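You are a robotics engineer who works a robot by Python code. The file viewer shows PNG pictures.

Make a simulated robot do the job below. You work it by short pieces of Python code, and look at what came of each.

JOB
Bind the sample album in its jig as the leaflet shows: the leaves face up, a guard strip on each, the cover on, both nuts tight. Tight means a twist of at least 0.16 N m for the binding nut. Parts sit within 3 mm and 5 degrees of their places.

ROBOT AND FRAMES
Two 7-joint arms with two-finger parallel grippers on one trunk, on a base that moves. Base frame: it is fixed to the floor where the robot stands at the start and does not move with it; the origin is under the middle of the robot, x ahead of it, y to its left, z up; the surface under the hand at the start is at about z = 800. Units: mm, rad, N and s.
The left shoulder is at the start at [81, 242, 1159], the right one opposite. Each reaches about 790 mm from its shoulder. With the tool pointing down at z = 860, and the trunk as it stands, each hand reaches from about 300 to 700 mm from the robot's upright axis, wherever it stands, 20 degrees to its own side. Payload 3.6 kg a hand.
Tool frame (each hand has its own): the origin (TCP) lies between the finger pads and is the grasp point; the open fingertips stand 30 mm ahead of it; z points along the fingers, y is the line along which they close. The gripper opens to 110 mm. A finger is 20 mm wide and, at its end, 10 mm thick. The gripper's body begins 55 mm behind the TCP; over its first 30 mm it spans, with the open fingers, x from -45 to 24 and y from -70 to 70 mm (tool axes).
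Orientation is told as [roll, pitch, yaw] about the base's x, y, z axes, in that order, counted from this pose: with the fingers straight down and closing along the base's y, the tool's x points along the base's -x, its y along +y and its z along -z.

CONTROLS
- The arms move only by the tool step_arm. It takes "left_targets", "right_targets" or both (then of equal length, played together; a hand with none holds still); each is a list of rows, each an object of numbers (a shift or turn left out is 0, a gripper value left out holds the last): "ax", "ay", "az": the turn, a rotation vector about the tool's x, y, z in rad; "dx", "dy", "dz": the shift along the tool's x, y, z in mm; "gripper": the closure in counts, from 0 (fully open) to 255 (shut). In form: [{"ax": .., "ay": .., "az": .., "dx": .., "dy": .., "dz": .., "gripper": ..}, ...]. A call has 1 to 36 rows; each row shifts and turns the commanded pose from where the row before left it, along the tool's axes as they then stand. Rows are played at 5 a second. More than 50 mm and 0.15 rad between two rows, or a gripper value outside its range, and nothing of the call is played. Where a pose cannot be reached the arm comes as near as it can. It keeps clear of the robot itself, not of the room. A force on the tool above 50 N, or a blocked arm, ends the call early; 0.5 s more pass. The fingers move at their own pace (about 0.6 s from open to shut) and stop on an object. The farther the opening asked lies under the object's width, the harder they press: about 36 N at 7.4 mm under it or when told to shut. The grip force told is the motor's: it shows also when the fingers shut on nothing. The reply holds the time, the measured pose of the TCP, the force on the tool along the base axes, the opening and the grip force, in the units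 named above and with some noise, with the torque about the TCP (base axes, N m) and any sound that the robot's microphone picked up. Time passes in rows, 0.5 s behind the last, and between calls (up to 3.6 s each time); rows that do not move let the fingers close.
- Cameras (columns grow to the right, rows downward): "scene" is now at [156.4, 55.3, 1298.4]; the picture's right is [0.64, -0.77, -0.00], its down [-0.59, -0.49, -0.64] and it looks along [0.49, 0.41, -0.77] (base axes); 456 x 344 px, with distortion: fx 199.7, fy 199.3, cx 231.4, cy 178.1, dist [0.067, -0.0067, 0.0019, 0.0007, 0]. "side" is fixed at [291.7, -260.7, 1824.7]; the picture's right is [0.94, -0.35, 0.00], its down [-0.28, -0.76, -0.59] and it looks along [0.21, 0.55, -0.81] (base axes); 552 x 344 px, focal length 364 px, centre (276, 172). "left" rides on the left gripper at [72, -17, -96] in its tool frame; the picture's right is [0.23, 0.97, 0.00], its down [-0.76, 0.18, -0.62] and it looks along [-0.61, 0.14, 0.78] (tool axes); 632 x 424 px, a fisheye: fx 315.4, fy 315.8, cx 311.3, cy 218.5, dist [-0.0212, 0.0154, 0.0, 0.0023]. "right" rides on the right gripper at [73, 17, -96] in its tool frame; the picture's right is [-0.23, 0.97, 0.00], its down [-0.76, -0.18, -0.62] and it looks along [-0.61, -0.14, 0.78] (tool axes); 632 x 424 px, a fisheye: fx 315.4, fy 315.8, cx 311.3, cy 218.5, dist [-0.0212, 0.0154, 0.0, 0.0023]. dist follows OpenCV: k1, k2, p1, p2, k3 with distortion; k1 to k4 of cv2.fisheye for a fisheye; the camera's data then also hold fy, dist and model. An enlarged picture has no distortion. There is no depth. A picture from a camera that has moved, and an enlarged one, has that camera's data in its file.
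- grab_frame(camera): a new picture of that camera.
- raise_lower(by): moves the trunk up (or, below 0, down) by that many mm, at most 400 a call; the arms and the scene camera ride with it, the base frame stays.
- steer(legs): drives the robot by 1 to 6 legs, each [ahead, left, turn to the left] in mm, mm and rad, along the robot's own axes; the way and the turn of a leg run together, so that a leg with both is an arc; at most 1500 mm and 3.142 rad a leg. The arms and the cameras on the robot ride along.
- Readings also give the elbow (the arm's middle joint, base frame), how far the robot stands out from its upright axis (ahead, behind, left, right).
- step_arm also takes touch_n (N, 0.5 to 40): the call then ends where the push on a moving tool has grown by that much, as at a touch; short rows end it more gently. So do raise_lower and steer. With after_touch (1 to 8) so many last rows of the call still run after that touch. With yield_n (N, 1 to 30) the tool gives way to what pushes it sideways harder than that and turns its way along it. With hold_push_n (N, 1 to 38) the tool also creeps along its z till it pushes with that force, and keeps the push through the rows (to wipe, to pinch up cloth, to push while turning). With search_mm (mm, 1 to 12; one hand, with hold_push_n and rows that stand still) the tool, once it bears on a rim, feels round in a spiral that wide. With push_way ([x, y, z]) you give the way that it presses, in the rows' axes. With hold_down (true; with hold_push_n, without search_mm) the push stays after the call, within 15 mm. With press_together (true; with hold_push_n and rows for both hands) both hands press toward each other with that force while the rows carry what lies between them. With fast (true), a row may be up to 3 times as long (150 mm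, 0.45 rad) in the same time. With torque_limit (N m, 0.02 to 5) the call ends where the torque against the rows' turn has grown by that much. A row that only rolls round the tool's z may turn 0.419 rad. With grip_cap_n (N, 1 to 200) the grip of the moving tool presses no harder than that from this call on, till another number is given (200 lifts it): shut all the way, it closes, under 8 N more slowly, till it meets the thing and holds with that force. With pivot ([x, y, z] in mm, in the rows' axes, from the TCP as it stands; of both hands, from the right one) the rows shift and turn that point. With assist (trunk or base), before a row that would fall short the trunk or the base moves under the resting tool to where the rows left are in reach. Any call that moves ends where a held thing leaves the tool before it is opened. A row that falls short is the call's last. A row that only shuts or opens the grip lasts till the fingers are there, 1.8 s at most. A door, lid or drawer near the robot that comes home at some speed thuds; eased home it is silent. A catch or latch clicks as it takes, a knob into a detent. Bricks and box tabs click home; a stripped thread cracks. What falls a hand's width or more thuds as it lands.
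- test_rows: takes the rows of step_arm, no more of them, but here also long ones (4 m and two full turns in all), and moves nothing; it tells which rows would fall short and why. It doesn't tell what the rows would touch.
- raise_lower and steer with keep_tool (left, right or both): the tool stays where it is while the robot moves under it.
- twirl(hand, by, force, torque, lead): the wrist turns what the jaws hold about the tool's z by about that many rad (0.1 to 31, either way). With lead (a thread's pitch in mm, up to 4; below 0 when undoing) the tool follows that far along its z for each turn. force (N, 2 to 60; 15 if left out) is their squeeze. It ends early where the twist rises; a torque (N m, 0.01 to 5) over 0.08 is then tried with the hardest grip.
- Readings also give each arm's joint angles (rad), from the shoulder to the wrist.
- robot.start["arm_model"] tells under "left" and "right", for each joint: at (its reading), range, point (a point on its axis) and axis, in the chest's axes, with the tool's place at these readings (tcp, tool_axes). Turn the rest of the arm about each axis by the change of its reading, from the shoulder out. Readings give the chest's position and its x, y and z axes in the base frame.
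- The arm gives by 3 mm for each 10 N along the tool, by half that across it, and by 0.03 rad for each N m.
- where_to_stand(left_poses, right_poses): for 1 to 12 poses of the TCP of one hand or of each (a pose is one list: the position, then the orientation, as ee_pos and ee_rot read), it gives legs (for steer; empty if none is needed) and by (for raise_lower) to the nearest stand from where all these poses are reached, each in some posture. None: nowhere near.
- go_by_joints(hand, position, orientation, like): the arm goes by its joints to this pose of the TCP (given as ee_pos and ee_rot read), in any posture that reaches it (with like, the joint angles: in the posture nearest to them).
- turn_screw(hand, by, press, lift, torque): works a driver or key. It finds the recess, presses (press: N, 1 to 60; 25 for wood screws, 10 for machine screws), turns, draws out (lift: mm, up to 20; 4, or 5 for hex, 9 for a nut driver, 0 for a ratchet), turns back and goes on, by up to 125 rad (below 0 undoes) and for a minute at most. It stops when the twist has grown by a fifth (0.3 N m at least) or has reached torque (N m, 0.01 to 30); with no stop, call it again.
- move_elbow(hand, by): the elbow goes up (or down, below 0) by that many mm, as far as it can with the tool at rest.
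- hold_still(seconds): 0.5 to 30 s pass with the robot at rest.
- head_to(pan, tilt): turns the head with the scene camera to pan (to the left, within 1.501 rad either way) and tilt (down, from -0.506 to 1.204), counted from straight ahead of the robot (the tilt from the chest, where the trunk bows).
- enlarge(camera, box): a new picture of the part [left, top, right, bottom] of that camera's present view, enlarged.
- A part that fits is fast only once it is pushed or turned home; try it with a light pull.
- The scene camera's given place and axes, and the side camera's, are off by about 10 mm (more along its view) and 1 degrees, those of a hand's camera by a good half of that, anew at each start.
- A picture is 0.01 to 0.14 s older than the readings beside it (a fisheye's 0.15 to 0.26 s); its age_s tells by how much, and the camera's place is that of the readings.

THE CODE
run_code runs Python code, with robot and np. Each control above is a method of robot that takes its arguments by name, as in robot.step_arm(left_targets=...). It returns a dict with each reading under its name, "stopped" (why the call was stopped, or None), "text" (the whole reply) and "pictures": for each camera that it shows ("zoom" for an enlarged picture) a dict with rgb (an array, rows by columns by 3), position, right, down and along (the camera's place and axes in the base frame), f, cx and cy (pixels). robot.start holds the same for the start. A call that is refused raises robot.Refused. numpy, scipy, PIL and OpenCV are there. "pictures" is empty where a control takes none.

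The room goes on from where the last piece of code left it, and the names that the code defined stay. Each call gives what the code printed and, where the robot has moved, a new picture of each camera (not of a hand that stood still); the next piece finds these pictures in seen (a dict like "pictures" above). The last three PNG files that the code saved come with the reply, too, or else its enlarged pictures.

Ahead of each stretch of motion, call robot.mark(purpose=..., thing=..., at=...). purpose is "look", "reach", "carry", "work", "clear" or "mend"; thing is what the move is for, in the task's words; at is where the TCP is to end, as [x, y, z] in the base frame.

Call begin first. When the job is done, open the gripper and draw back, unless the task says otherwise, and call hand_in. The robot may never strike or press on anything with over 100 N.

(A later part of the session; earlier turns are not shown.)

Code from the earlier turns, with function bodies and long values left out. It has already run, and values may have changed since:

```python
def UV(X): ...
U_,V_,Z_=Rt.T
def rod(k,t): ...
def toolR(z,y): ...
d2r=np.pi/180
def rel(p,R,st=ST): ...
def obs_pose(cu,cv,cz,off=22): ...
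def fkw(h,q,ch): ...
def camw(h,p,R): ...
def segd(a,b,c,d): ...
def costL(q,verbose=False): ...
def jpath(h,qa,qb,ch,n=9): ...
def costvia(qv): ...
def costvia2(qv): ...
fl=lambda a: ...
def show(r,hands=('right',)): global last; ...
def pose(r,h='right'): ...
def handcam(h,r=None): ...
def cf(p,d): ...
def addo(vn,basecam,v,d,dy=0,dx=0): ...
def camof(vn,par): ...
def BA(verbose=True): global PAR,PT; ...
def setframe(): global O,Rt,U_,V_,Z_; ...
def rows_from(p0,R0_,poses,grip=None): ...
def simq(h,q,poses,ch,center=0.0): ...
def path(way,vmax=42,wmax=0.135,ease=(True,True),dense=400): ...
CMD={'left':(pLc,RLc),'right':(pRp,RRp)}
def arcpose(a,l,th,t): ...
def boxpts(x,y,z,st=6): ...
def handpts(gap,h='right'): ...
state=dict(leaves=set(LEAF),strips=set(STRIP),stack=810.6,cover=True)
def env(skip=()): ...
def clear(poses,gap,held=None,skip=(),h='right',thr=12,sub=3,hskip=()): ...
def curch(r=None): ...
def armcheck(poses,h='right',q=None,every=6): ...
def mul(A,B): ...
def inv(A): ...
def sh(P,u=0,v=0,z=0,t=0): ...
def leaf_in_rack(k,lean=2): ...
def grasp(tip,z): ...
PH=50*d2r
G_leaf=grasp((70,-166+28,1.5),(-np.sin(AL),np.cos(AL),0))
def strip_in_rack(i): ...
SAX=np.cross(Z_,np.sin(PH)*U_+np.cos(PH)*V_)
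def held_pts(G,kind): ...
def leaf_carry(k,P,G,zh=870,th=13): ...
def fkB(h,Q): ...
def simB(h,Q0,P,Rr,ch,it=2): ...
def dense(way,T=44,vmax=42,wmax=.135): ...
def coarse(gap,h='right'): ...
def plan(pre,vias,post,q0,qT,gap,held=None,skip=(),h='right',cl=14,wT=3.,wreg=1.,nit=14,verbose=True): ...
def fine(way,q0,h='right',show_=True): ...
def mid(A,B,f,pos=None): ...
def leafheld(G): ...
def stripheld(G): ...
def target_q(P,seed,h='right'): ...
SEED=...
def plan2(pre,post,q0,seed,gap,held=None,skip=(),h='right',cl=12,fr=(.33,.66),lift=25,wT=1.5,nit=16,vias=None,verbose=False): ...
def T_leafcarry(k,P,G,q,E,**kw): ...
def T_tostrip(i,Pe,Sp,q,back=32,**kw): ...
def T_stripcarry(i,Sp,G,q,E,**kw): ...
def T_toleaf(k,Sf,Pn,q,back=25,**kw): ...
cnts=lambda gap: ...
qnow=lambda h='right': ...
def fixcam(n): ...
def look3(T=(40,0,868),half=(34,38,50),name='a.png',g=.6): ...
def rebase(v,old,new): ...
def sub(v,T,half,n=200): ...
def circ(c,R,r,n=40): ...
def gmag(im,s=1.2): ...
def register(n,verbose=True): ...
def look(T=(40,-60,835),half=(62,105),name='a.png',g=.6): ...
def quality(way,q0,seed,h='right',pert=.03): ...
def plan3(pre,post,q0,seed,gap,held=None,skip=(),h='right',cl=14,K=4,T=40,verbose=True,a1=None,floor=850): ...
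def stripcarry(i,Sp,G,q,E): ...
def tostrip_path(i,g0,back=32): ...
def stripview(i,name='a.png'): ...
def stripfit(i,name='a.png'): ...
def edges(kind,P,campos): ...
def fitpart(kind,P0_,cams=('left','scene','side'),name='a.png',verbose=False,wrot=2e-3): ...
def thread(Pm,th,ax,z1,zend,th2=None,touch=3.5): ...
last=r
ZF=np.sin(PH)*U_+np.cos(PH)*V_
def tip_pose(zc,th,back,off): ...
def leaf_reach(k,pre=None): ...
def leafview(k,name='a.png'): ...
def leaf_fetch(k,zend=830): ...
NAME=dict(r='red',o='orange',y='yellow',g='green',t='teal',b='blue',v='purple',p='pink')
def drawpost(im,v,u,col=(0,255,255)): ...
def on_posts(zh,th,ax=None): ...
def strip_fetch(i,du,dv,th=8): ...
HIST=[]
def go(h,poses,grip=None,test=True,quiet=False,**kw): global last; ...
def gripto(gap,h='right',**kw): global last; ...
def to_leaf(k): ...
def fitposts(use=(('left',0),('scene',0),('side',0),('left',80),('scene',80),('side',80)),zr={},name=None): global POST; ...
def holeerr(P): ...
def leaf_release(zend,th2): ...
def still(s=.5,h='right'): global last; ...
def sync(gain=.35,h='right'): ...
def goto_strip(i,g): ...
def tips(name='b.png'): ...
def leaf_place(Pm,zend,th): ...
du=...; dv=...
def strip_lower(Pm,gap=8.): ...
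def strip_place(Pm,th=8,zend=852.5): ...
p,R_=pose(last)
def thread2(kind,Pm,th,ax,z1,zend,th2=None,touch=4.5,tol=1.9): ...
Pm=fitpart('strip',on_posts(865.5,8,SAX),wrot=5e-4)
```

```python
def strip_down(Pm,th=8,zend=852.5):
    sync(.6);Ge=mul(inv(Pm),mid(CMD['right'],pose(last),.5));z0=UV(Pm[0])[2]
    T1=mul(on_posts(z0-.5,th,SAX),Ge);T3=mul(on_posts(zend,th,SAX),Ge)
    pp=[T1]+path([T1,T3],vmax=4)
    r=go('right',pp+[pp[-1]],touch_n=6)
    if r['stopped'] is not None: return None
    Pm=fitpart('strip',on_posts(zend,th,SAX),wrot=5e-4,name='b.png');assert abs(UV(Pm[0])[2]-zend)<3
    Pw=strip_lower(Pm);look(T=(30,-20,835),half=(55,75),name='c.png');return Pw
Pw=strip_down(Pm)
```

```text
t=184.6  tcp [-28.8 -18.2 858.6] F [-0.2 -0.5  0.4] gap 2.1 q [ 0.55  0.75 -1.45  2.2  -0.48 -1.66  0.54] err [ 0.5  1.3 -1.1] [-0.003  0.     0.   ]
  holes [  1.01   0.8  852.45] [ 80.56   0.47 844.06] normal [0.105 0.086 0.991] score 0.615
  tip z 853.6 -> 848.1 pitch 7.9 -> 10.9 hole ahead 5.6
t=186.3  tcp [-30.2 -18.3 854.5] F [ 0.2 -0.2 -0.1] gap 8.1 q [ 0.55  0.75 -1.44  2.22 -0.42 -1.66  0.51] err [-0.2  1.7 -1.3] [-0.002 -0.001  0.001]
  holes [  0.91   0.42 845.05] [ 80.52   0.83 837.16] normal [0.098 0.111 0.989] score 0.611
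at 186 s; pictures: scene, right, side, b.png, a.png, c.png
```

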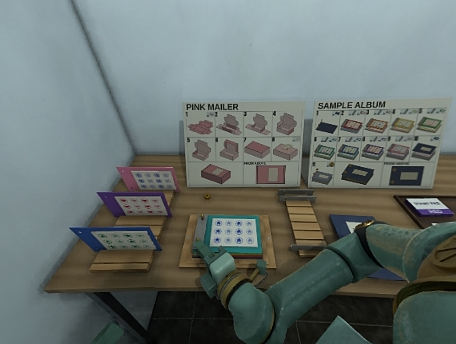

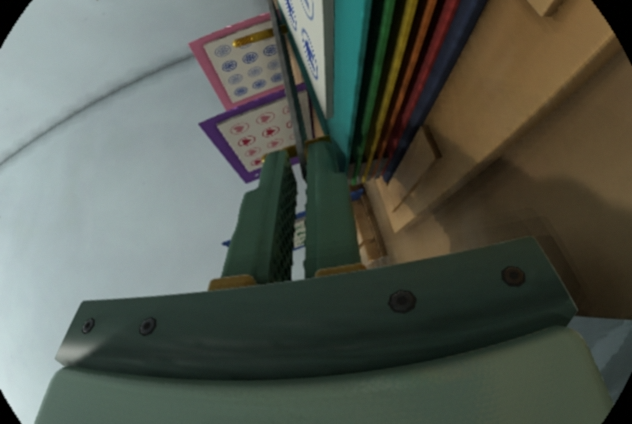

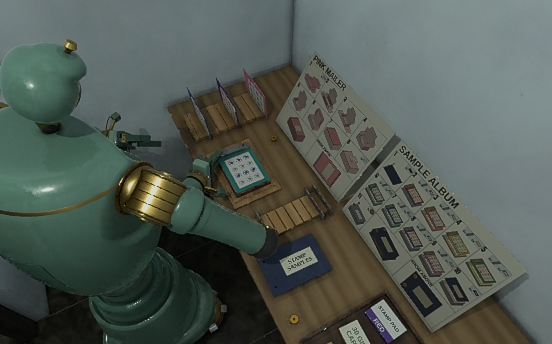

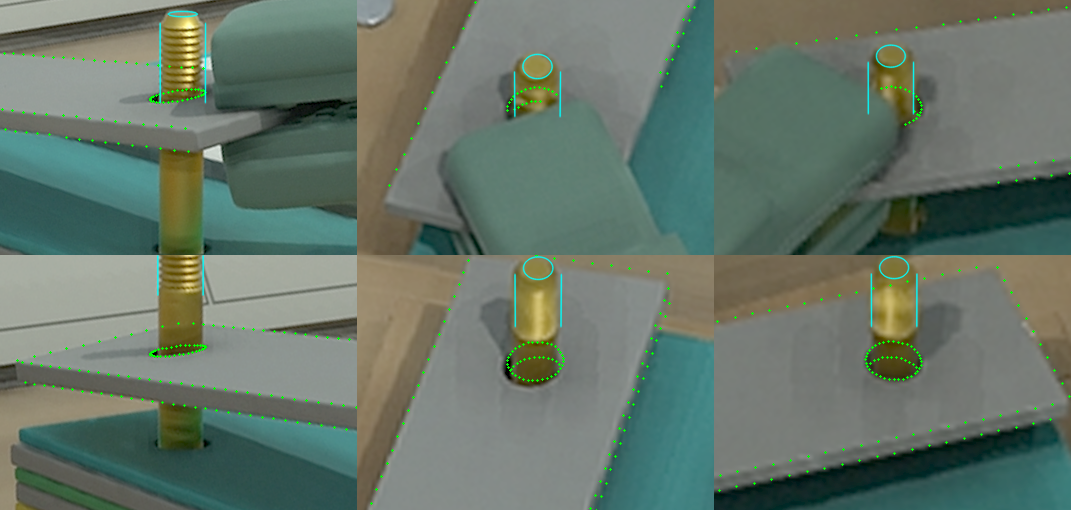

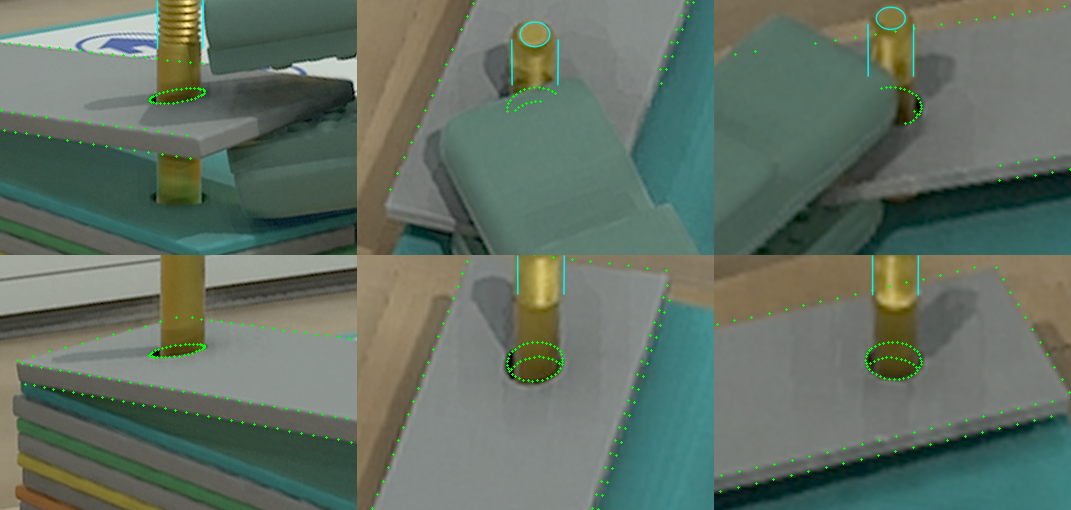

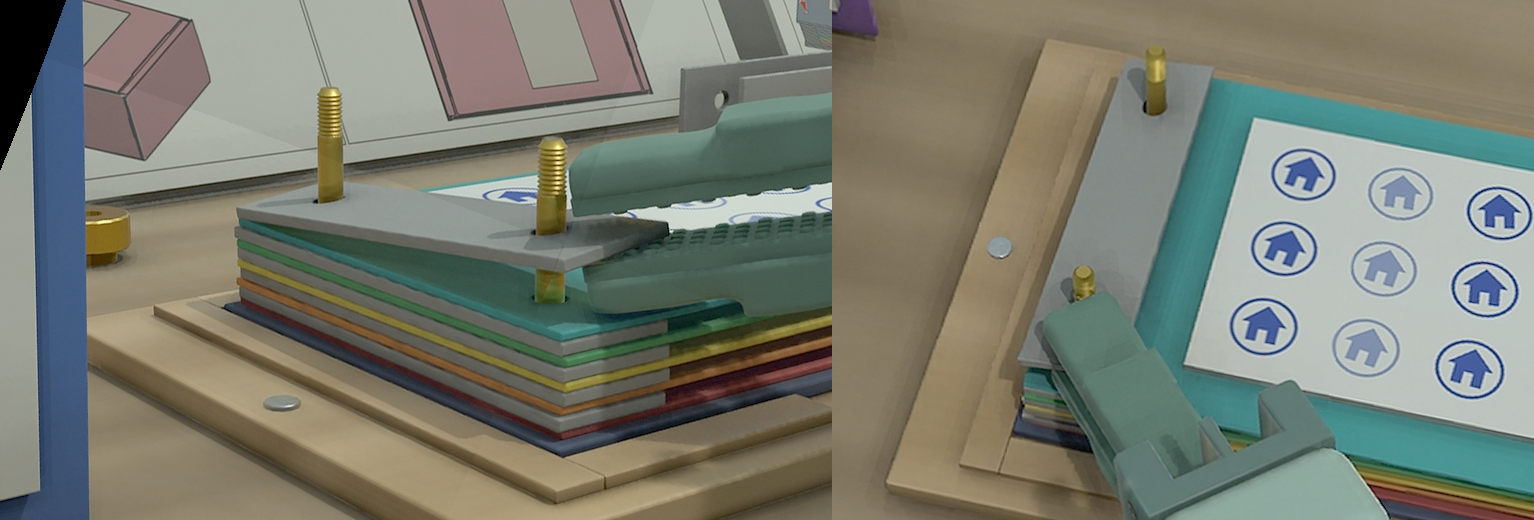

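```python
sync(.4);to_leaf('b')
```

```text
plan3 cost 7.2 its 4 smin 0.22 [[-43, -24, 888], [-2, -11, 904], [34, -7, 902], [17, 8, 913], [1, 36, 924]]
  quality [ 0.29  0.55  0.17 20.  ]
   {('finger', 'stack'): (4.3, 0)}
t=192.4  tcp [ -4.5 104.  904.4] F [ 0.4  0.3 -0.9] gap 20.9 q [ 1.57  0.78 -2.02  2.   -0.42 -0.48 -1.15] err [ 0.3 -0.1 -0.2] [-0.     0.003 -0.002]
at 192 s; pictures: scene, right, side, a.png, b.png
```

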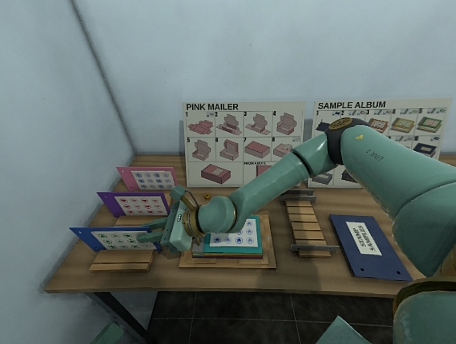

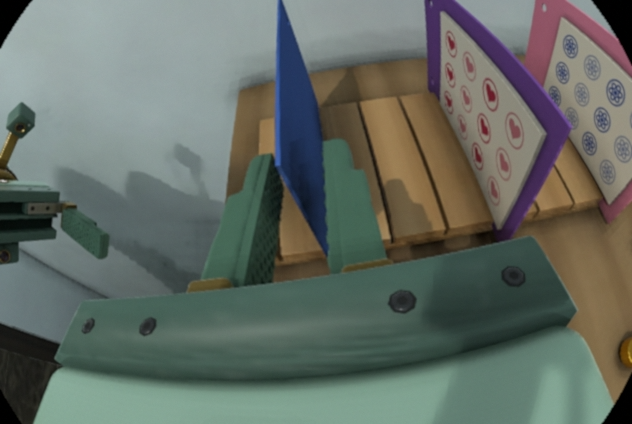

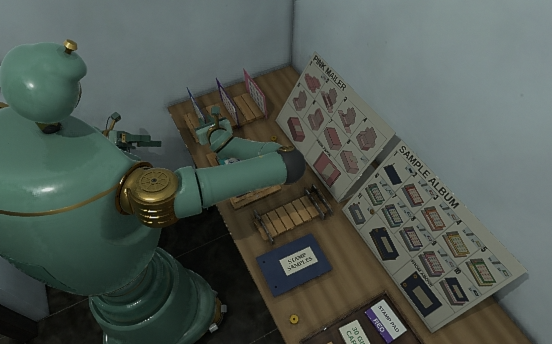

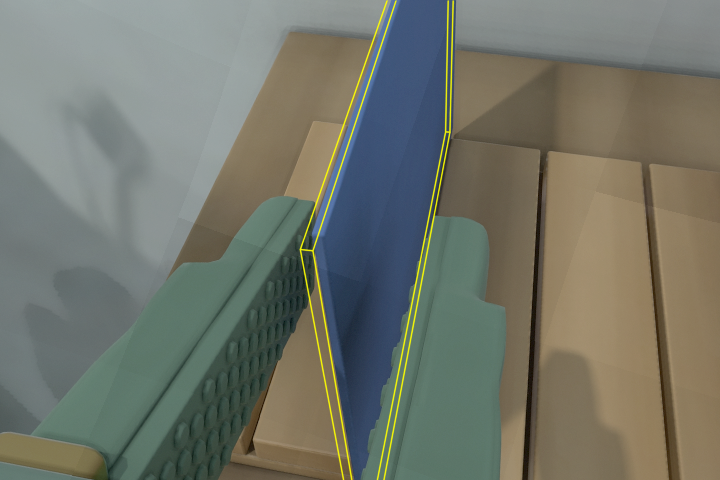

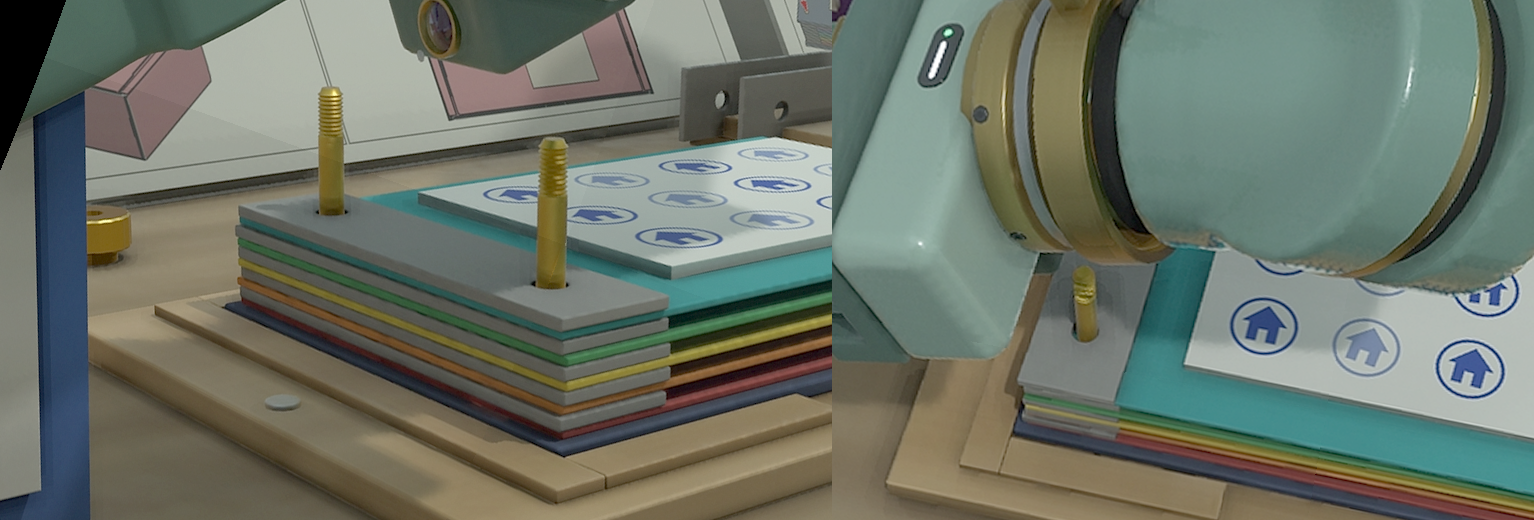

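```python
fitposts(use=(('left',0),('scene',0),('left',80)));print(state)
Pm=leaf_fetch('b',848);print(holeerr(Pm))
```

```text
posts u 0.59 v 0.70 0.10 res [ 0.03  0.01 -0.03]
{'leaves': {'p', 'v', 'b'}, 'strips': {1, 7, 8}, 'stack': 834.6999999999998, 'cover': True}
t=193.0 grip: gap 4.0 force 36.1 F [0.8 0.2 0.1]
  quality [ 0.31  0.3   0.3  19.  ]
   {('held', 'lrack'): (1.5, 0)}
t=197.7  tcp [  79.6 -160.9  913.1] F [-0.2  0.2 -0.5] gap 3.8 q [ 1.14  1.47 -1.6   1.74 -0.29  1.08 -0.81] err [ 1.2 -0.5 -1.7] [-0.004 -0.    -0.001]
  holes [  2.93   0.09 872.48] [ 82.92  -0.68 872.74] normal [-0.001  0.24   0.971] score 0.681
[ 2.332 -0.606 -0.779]
at 198 s; pictures: scene, right, side, a.png
```

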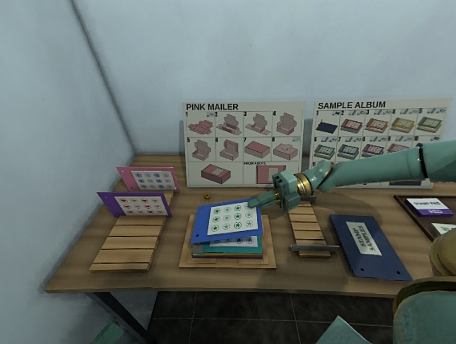

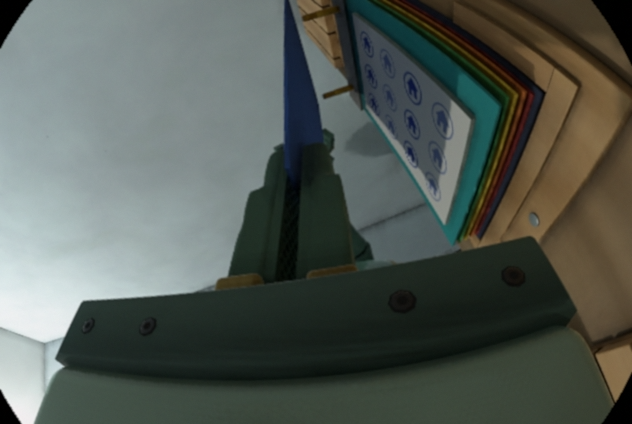

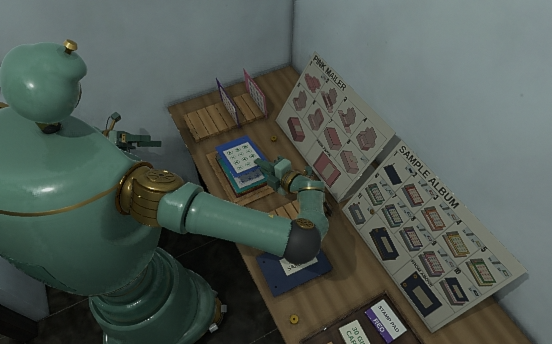

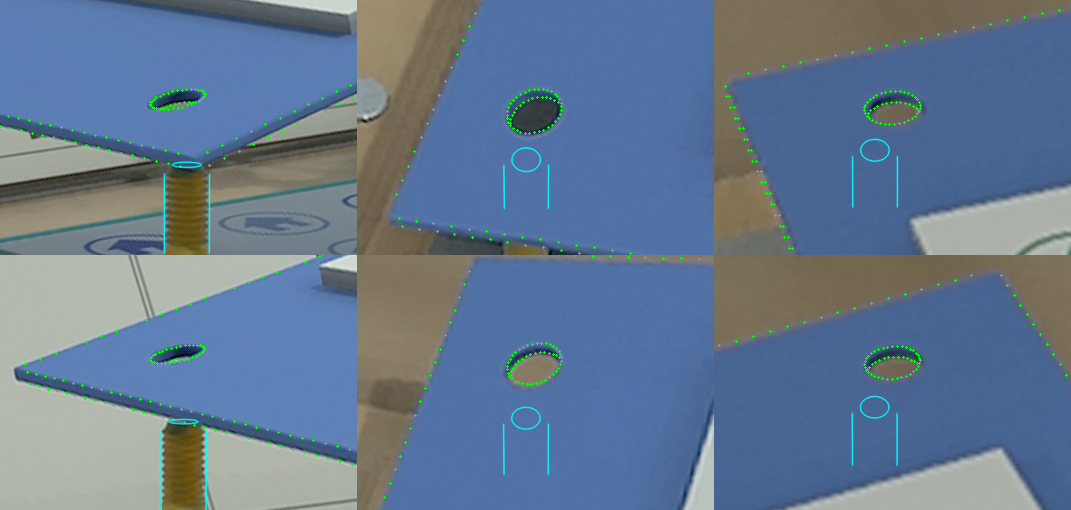

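```python
g=leaf_place(Pm,846,11.5);print(g)
if g is not None: du,dv=goto_strip(7,g);print(du,dv)
```

```text
holes [ -0.94   1.72 867.13] [ 79.05   1.04 866.65] normal [0.008 0.195 0.981] score 0.746
  left over [-1.53  1.02  0.94] [-2.414  1.224 -0.055  0.     0.006 -0.002]
   {}
t=200.9 stopped in row 7 (right hand): the force on the tool changed by as much as was asked; the commanded pose now lies on the row's line, as far along as the tool got tcp [  76.5 -161.7  893.7] F [-0.  -1.8  0.5] gap 3.8 q [ 1.07  1.42 -1.6   1.68 -0.22  1.14 -0.96] err [-0.5 -0.4 -0. ] [ 0.014  0.006 -0.002]
None
at 201 s; pictures: scene, right, side, a.png
```

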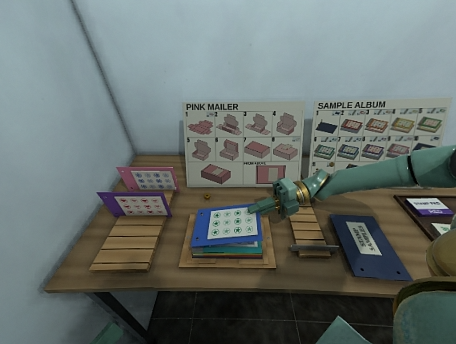

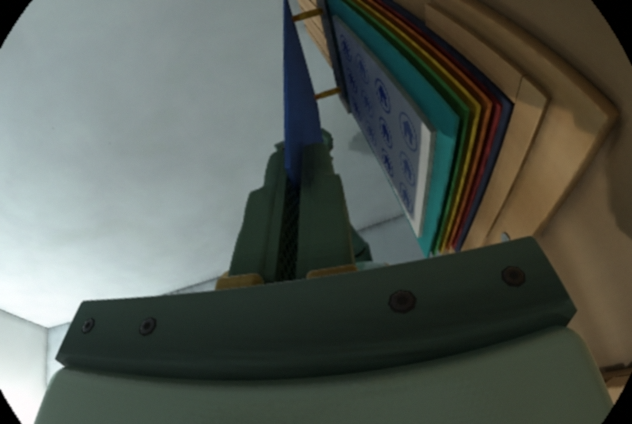

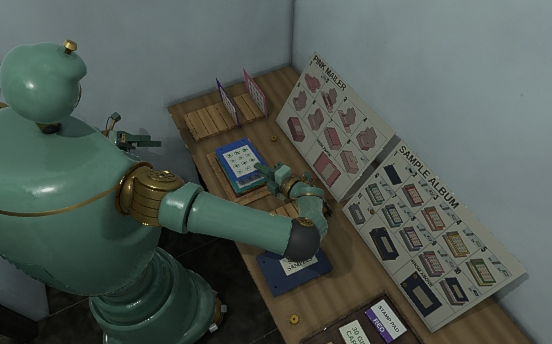

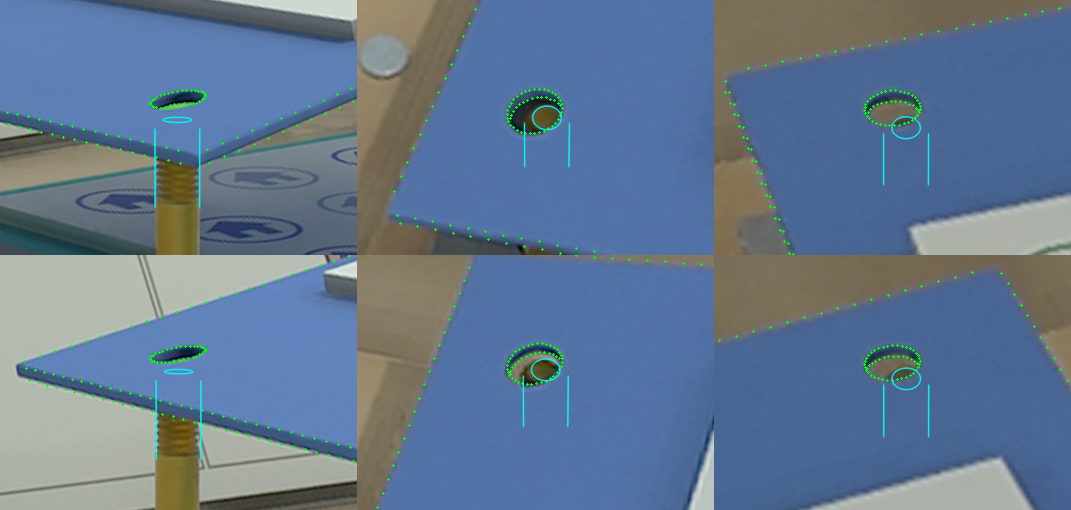

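```python
Pm=fitpart('leaf',on_posts(860,11));print(holeerr(Pm));print(last['right_torque'],last.get('right_mean force'))
look(T=(30,-10,850),half=(35,55),name='c.png')
```

```text
holes [  0.25   1.16 860.55] [ 80.24   0.74 859.84] normal [0.01  0.177 0.984] score 0.682
[-0.347  0.464  0.642]
[0.02, 0.04, 0.12] None
at 201 s; pictures: a.png, c.png
```

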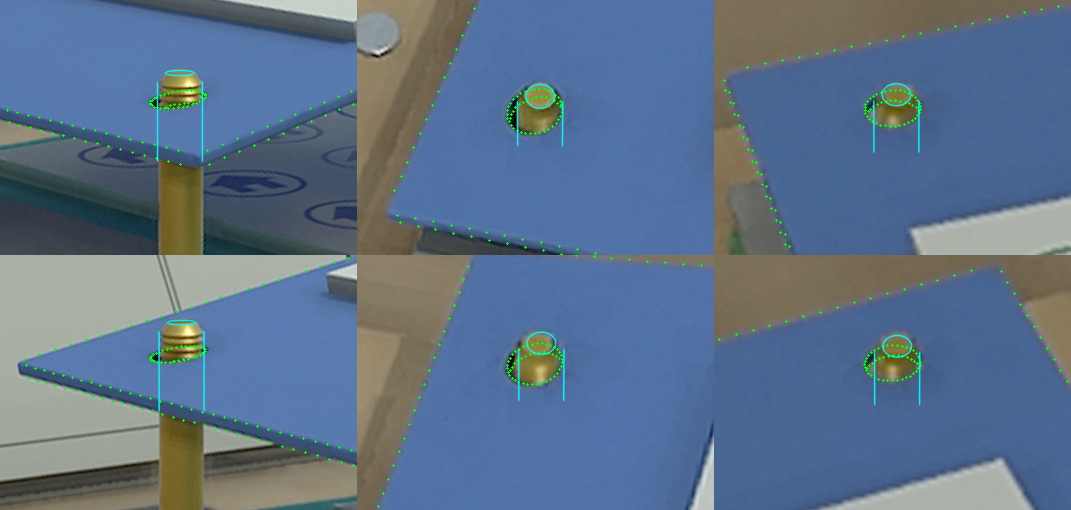

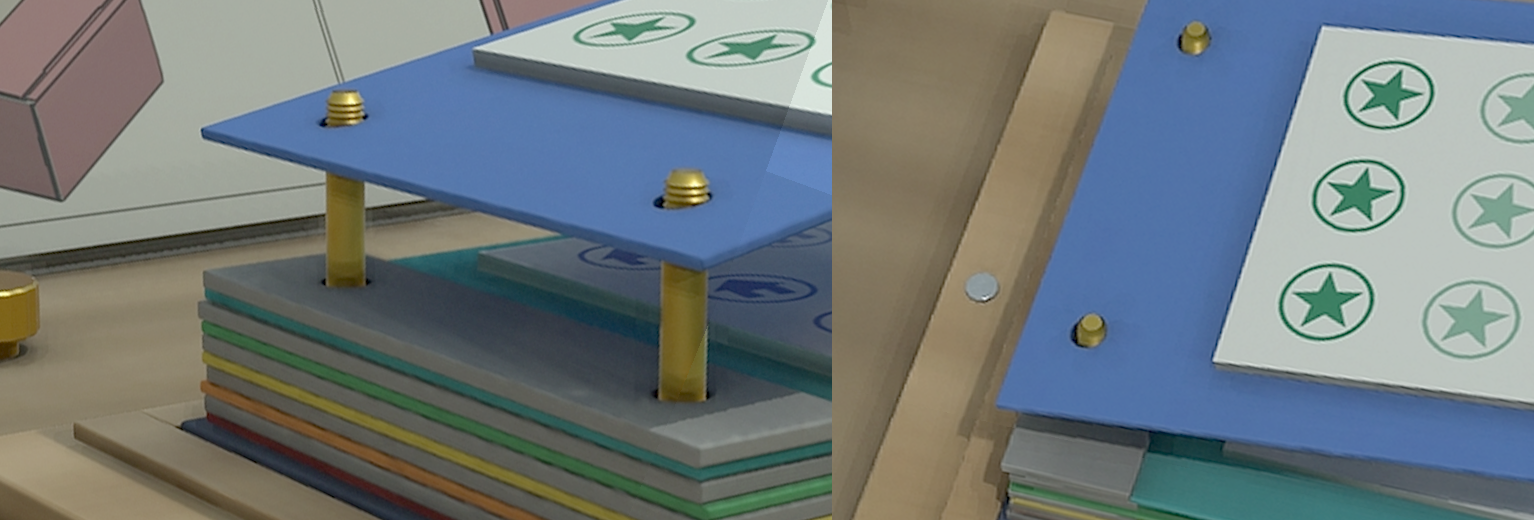

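```python
def leaf_down(Pm,zend,th,dv=-.4):
    Ge=mul(inv(Pm),pose(last));z0=UV(Pm[0])[2]
    T1=sh(mul(on_posts(z0-1,th,None),Ge),v=dv);T3=sh(mul(on_posts(zend,th,None),Ge),v=dv)
    pp=[T1]+path([T1,T3],vmax=5)
    r=go('right',pp+[pp[-1]],touch_n=6)
    if r['stopped'] is not None: return None
    return leaf_release(zend,th)
g=leaf_down(Pm,847,11.)
if g is not None: du,dv=goto_strip(7,g);print(du,dv)
```

```text
t=202.5  tcp [  76.5 -160.7  881.8] F [ 0.7  0.6 -1.2] gap 3.8 q [ 1.05  1.4  -1.61  1.66 -0.22  1.13 -0.98] err [ 0.3  1.6 -1.2] [-0.004 -0.002  0.002]
  holes [ -0.18   0.24 846.84] [ 79.81  -0.45 847.56] normal [-0.007  0.188  0.982] score 0.583
  tip z 874.8 open to 54
  rows 16 margins [1.88 0.88 0.9  0.86 2.29 1.55 0.6 ] dq/row 0.17 elb zmin 1108 end [ 1.06  1.61 -1.66  1.29 -0.48  1.16 -2.39]
{('finger', 'stack'): (5.8, 0)}
t=208.0  tcp [ 185.3 -398.9  865.2] F [-0.3  0.3 -0.1] gap 14.7 q [ 0.99  1.67 -1.57  1.28 -0.52  1.26 -2.41] err [ 0.4  0.6 -0.9] [-0.001  0.004  0.002]
  posts u 0.43 v 0.66 0.45 res [-0.01  0.07 -0.3  -0.15  0.3  -0.27]
  strip seen du 0.65 dv -0.30; reading-cmd [ 0.18  0.29 -0.43]
0.47452389696543085 -0.594605091591196
at 208 s; pictures: scene, right, side, b.png, c.png, d.png
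```

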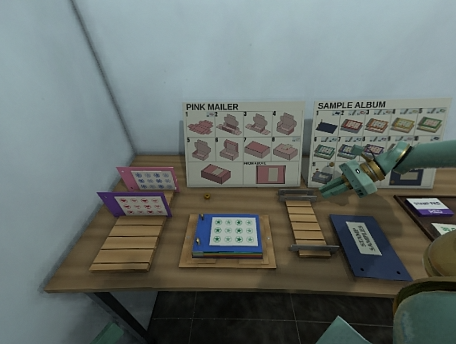

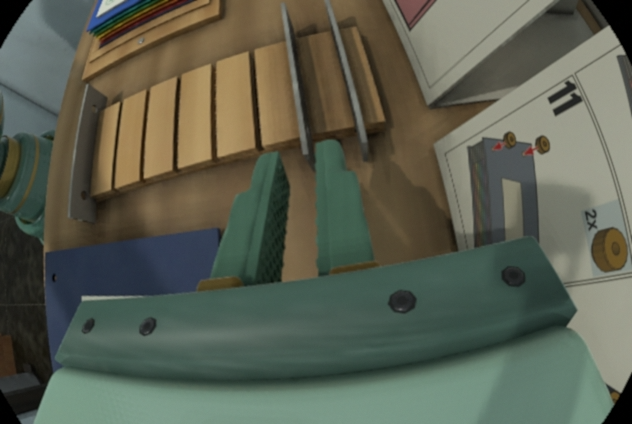

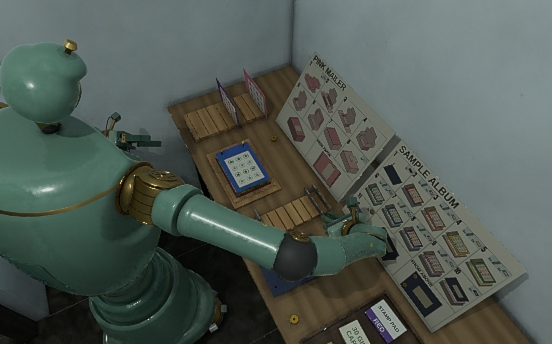

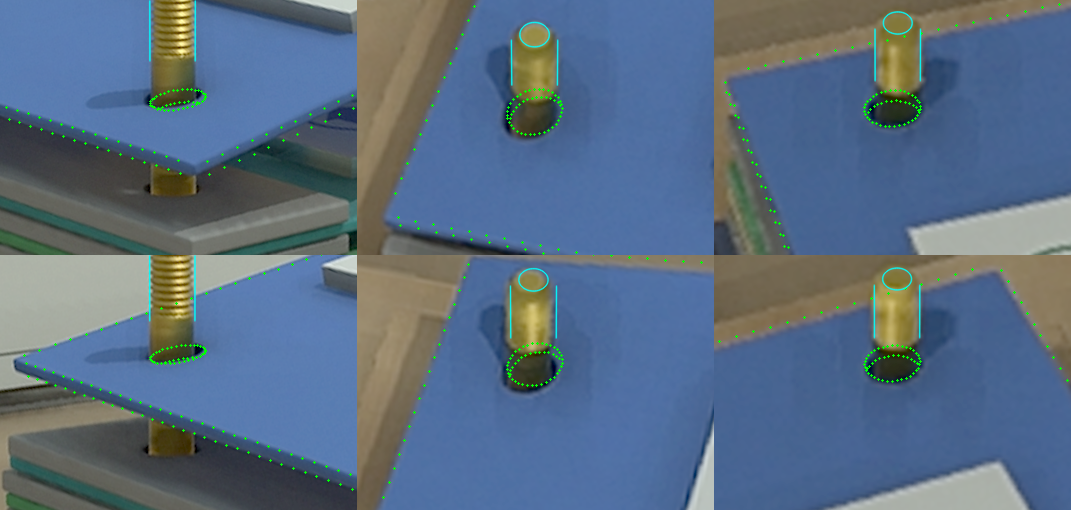

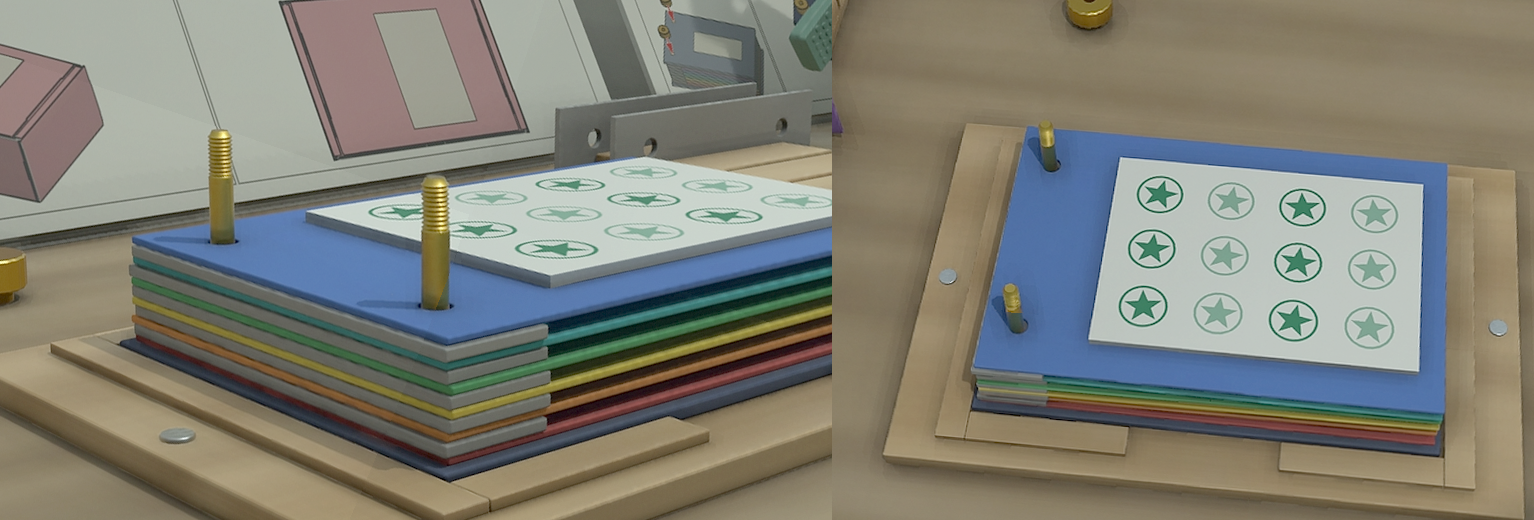

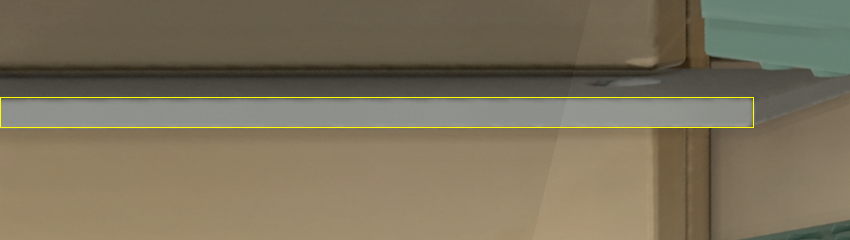

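```python
Pm=strip_fetch(7,du,dv-.7,th=7);print(holeerr(Pm),HIST[-1][1].round(3))
p,R_=pose(last);print('hole in tool',(R_.T@(Pm[0]-p)).round(1))
```

```text
t=210.0 grip: gap 1.8 force 36.1 F [-0.4  0.   0.1]
  plan3 cost 10.5 its 3 smin 0.15 [[178, -315, 866], [159, -149, 875], [139, -32, 886], [104, 15, 905], [21, 7, 910]]
  quality [ 0.28  0.22  0.32 21.  ]
   {('held', 'srack'): (2.9, 0), ('held', 'leaf_p_hi'): (7.4, 14), ('finger', 'postN'): (6.1, 22), ('held', 'postF'): (5.6, 22)}
t=215.4  tcp [-31.9 -20.3 884.6] F [ 0.5  0.4 -0.1] gap 1.7 q [ 0.48  0.75 -1.34  2.29 -0.5  -1.62  0.43] err [-1.3 -0.2 -0. ] [-0.002 -0.002 -0.   ]
  holes [  0.22   0.38 879.26] [ 79.86   0.63 871.66] normal [0.094 0.082 0.992] score 0.624
[-0.395 -0.287  0.184] [-1.27  -0.204 -0.014 -0.002 -0.002 -0.   ]
hole in tool [ 4.8  0.7 38.2]
at 215 s; pictures: scene, right, side, a.png
```

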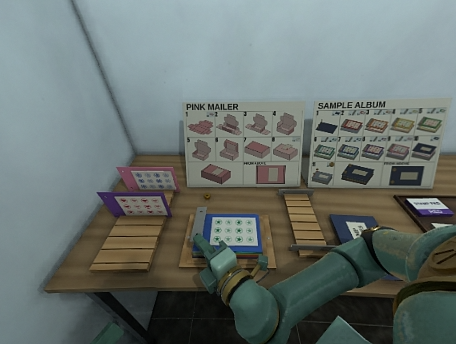

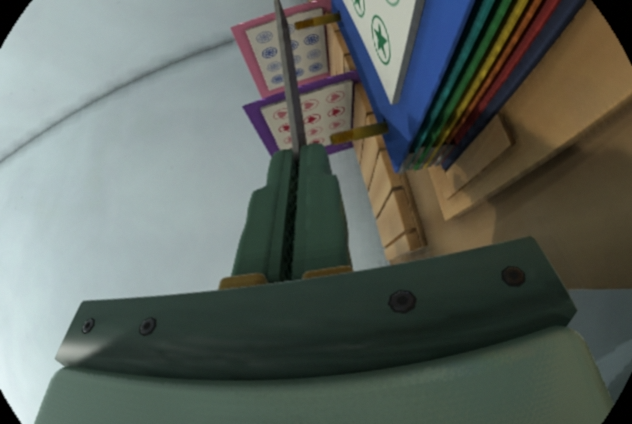

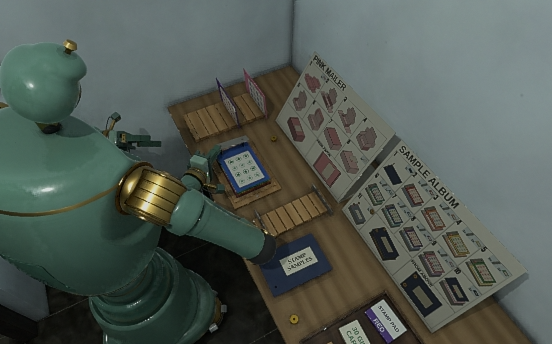

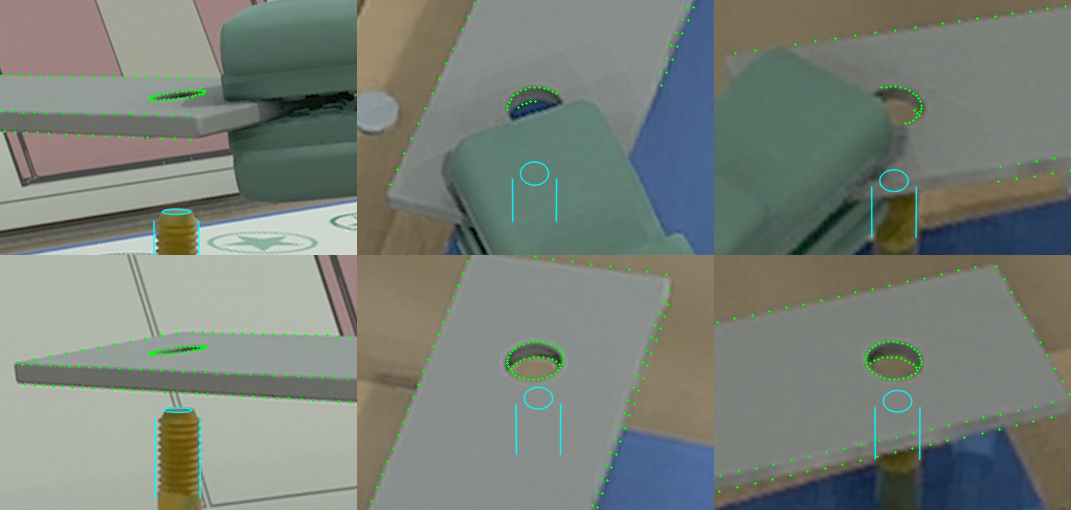

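```python
Pw=strip_place(Pm,7,852.3)
if Pw is None:
    Pm=fitpart('strip',on_posts(UV(pose(last)[0])[2]-6,7,SAX),wrot=5e-4);print(holeerr(Pm))
```

```text
{('finger', 'stack'): (3.3, 0), ('finger', 'postN'): (2.2, 0), ('body', 'table'): (5.4, 0)}
t=217.4  tcp [-30.8 -19.6 857.1] F [0.1 0.8 0. ] gap 1.7 q [ 0.45  0.73 -1.36  2.19 -0.57 -1.59  0.5 ] err [ 0.6  0.2 -0.4] [ 0.005  0.001 -0.002]
  holes [  1.15   0.75 852.04] [ 80.79   0.45 844.44] normal [0.095 0.07  0.993] score 0.647
  tip z 853.0 -> 852.8 pitch 6.8 -> 7.8 hole ahead 7.9
t=218.4  tcp [-31.3 -20.4 856.7] F [-0.5  0.3  0.5] gap 7.7 q [ 0.45  0.74 -1.36  2.19 -0.57 -1.59  0.5 ] err [ 0.1 -0.7 -0.8] [ 0.005  0.001 -0.002]
  holes [  1.05   0.44 848.58] [ 80.73   0.26 841.37] normal [0.09  0.066 0.994] score 0.658
at 218 s; pictures: scene, right, side, b.png, a.png, c.png
```

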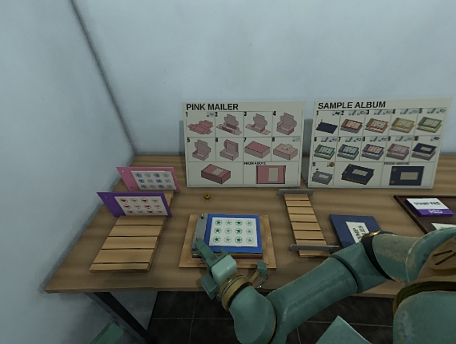

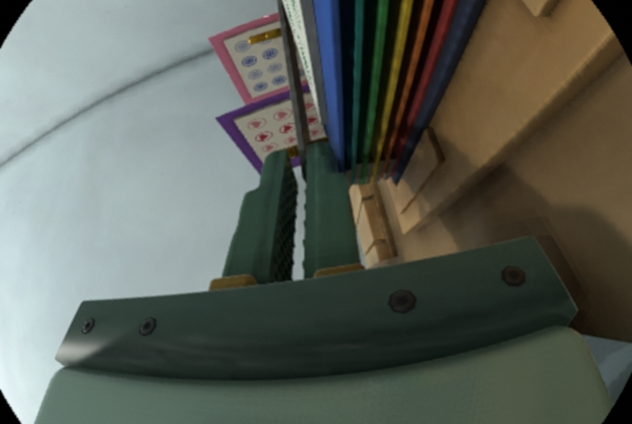

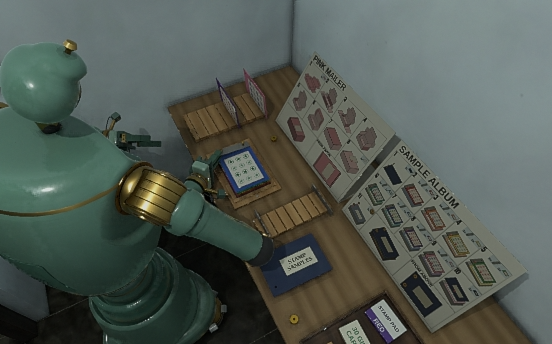

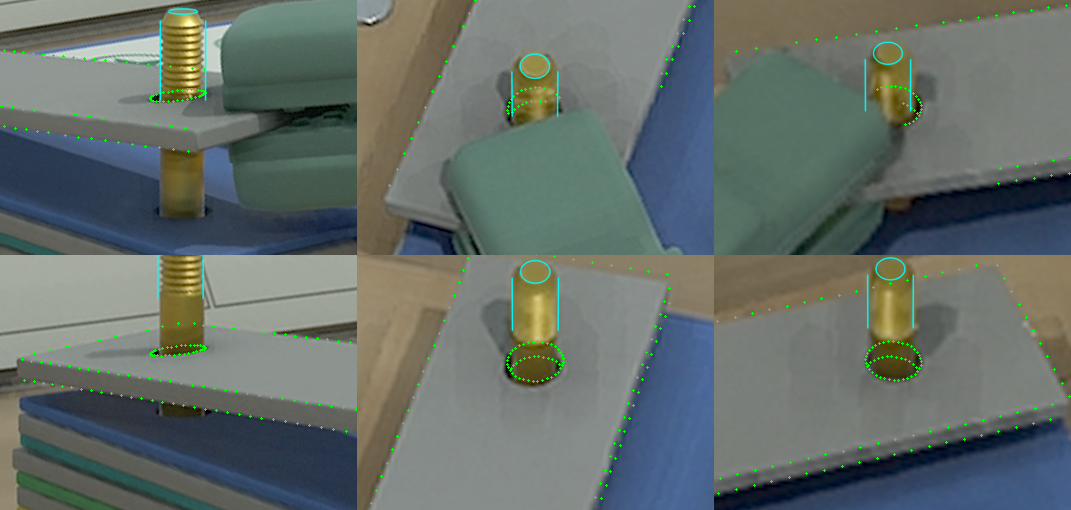

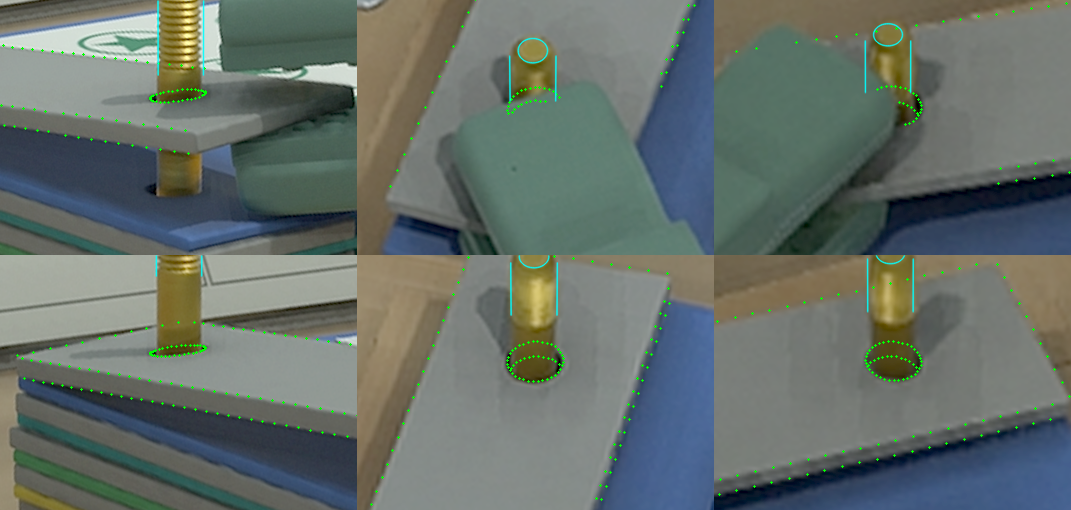

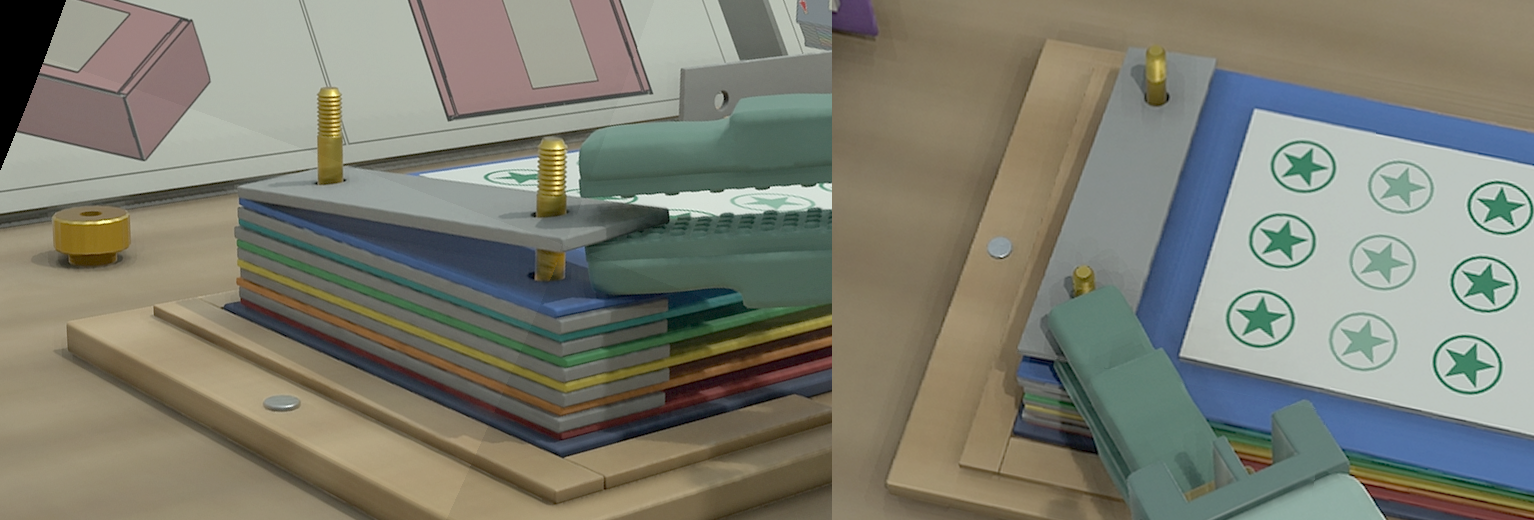

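```python
def to_leaf(k):
    A=CMD['right'];Bk=(A[0]-22*ZF+3.5*Z_,A[1]);state['stack']+=2.9
    p0=path([A,(A[0]-4*ZF+1.2*Z_,A[1]),Bk],vmax=12,ease=(True,False))
    Pn=mul(leaf_in_rack(k),G_leaf)
    w=plan3([A,Bk],[sh(Pn,t=-52),sh(Pn,t=-40)],qnow(),SEED['Pn'],21,skip=('leaf_'+k,),cl=14)[:-1]
    s,info=quality(w+[Pn],qnow(),SEED['Pn']);print('  quality',np.round(info,2));assert info[0]>.15 and info[1]<.9
    p1=path(w[1:],vmax=38,wmax=.125,ease=(True,False));p2=path([w[-1],Pn],vmax=20,ease=(False,True))
    gaps=[8]*2+[21]*(len(p1+p2)-2)
    cl=clear(p1+p2,gaps,skip=('leaf_'+k,),thr=8);print('  ',cl);assert all(v[0]>2.5 or v[1]<2 for v in cl.values())
    robot.mark(purpose='clear',thing='guard strip',at=fl(Bk[0]))
    r=go('right',p0,quiet=True);assert r['stopped'] is None
    robot.mark(purpose='reach',thing=NAME[k]+' leaf',at=fl(Pn[0]))
    r=go('right',p1+p2,grip=[None]*2+[cnts(21)]*(len(p1+p2)-2));assert r['stopped'] is None
    leafview(k);look(T=(30,-20,835),half=(55,75),name='b.png')
sync(.4);to_leaf('v')
```

```text
plan3 cost 7.9 its 5 smin 0.17 [[-48, -29, 886], [-3, -6, 906], [51, 6, 928], [75, 20, 933], [107, 42, 926]]
  quality [ 0.29  0.32  0.17 20.  ]
   {}
t=224.2  tcp [109.8 103.  904. ] F [ 0.1 -0.4  1.4] gap 20.4 q [ 1.36  0.85 -1.65  1.65 -0.61  0.05 -1.34] err [ 0.4 -1.1 -0.6] [-0.001 -0.002 -0.002]
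at 224 s; pictures: scene, right, side, a.png, b.png
```

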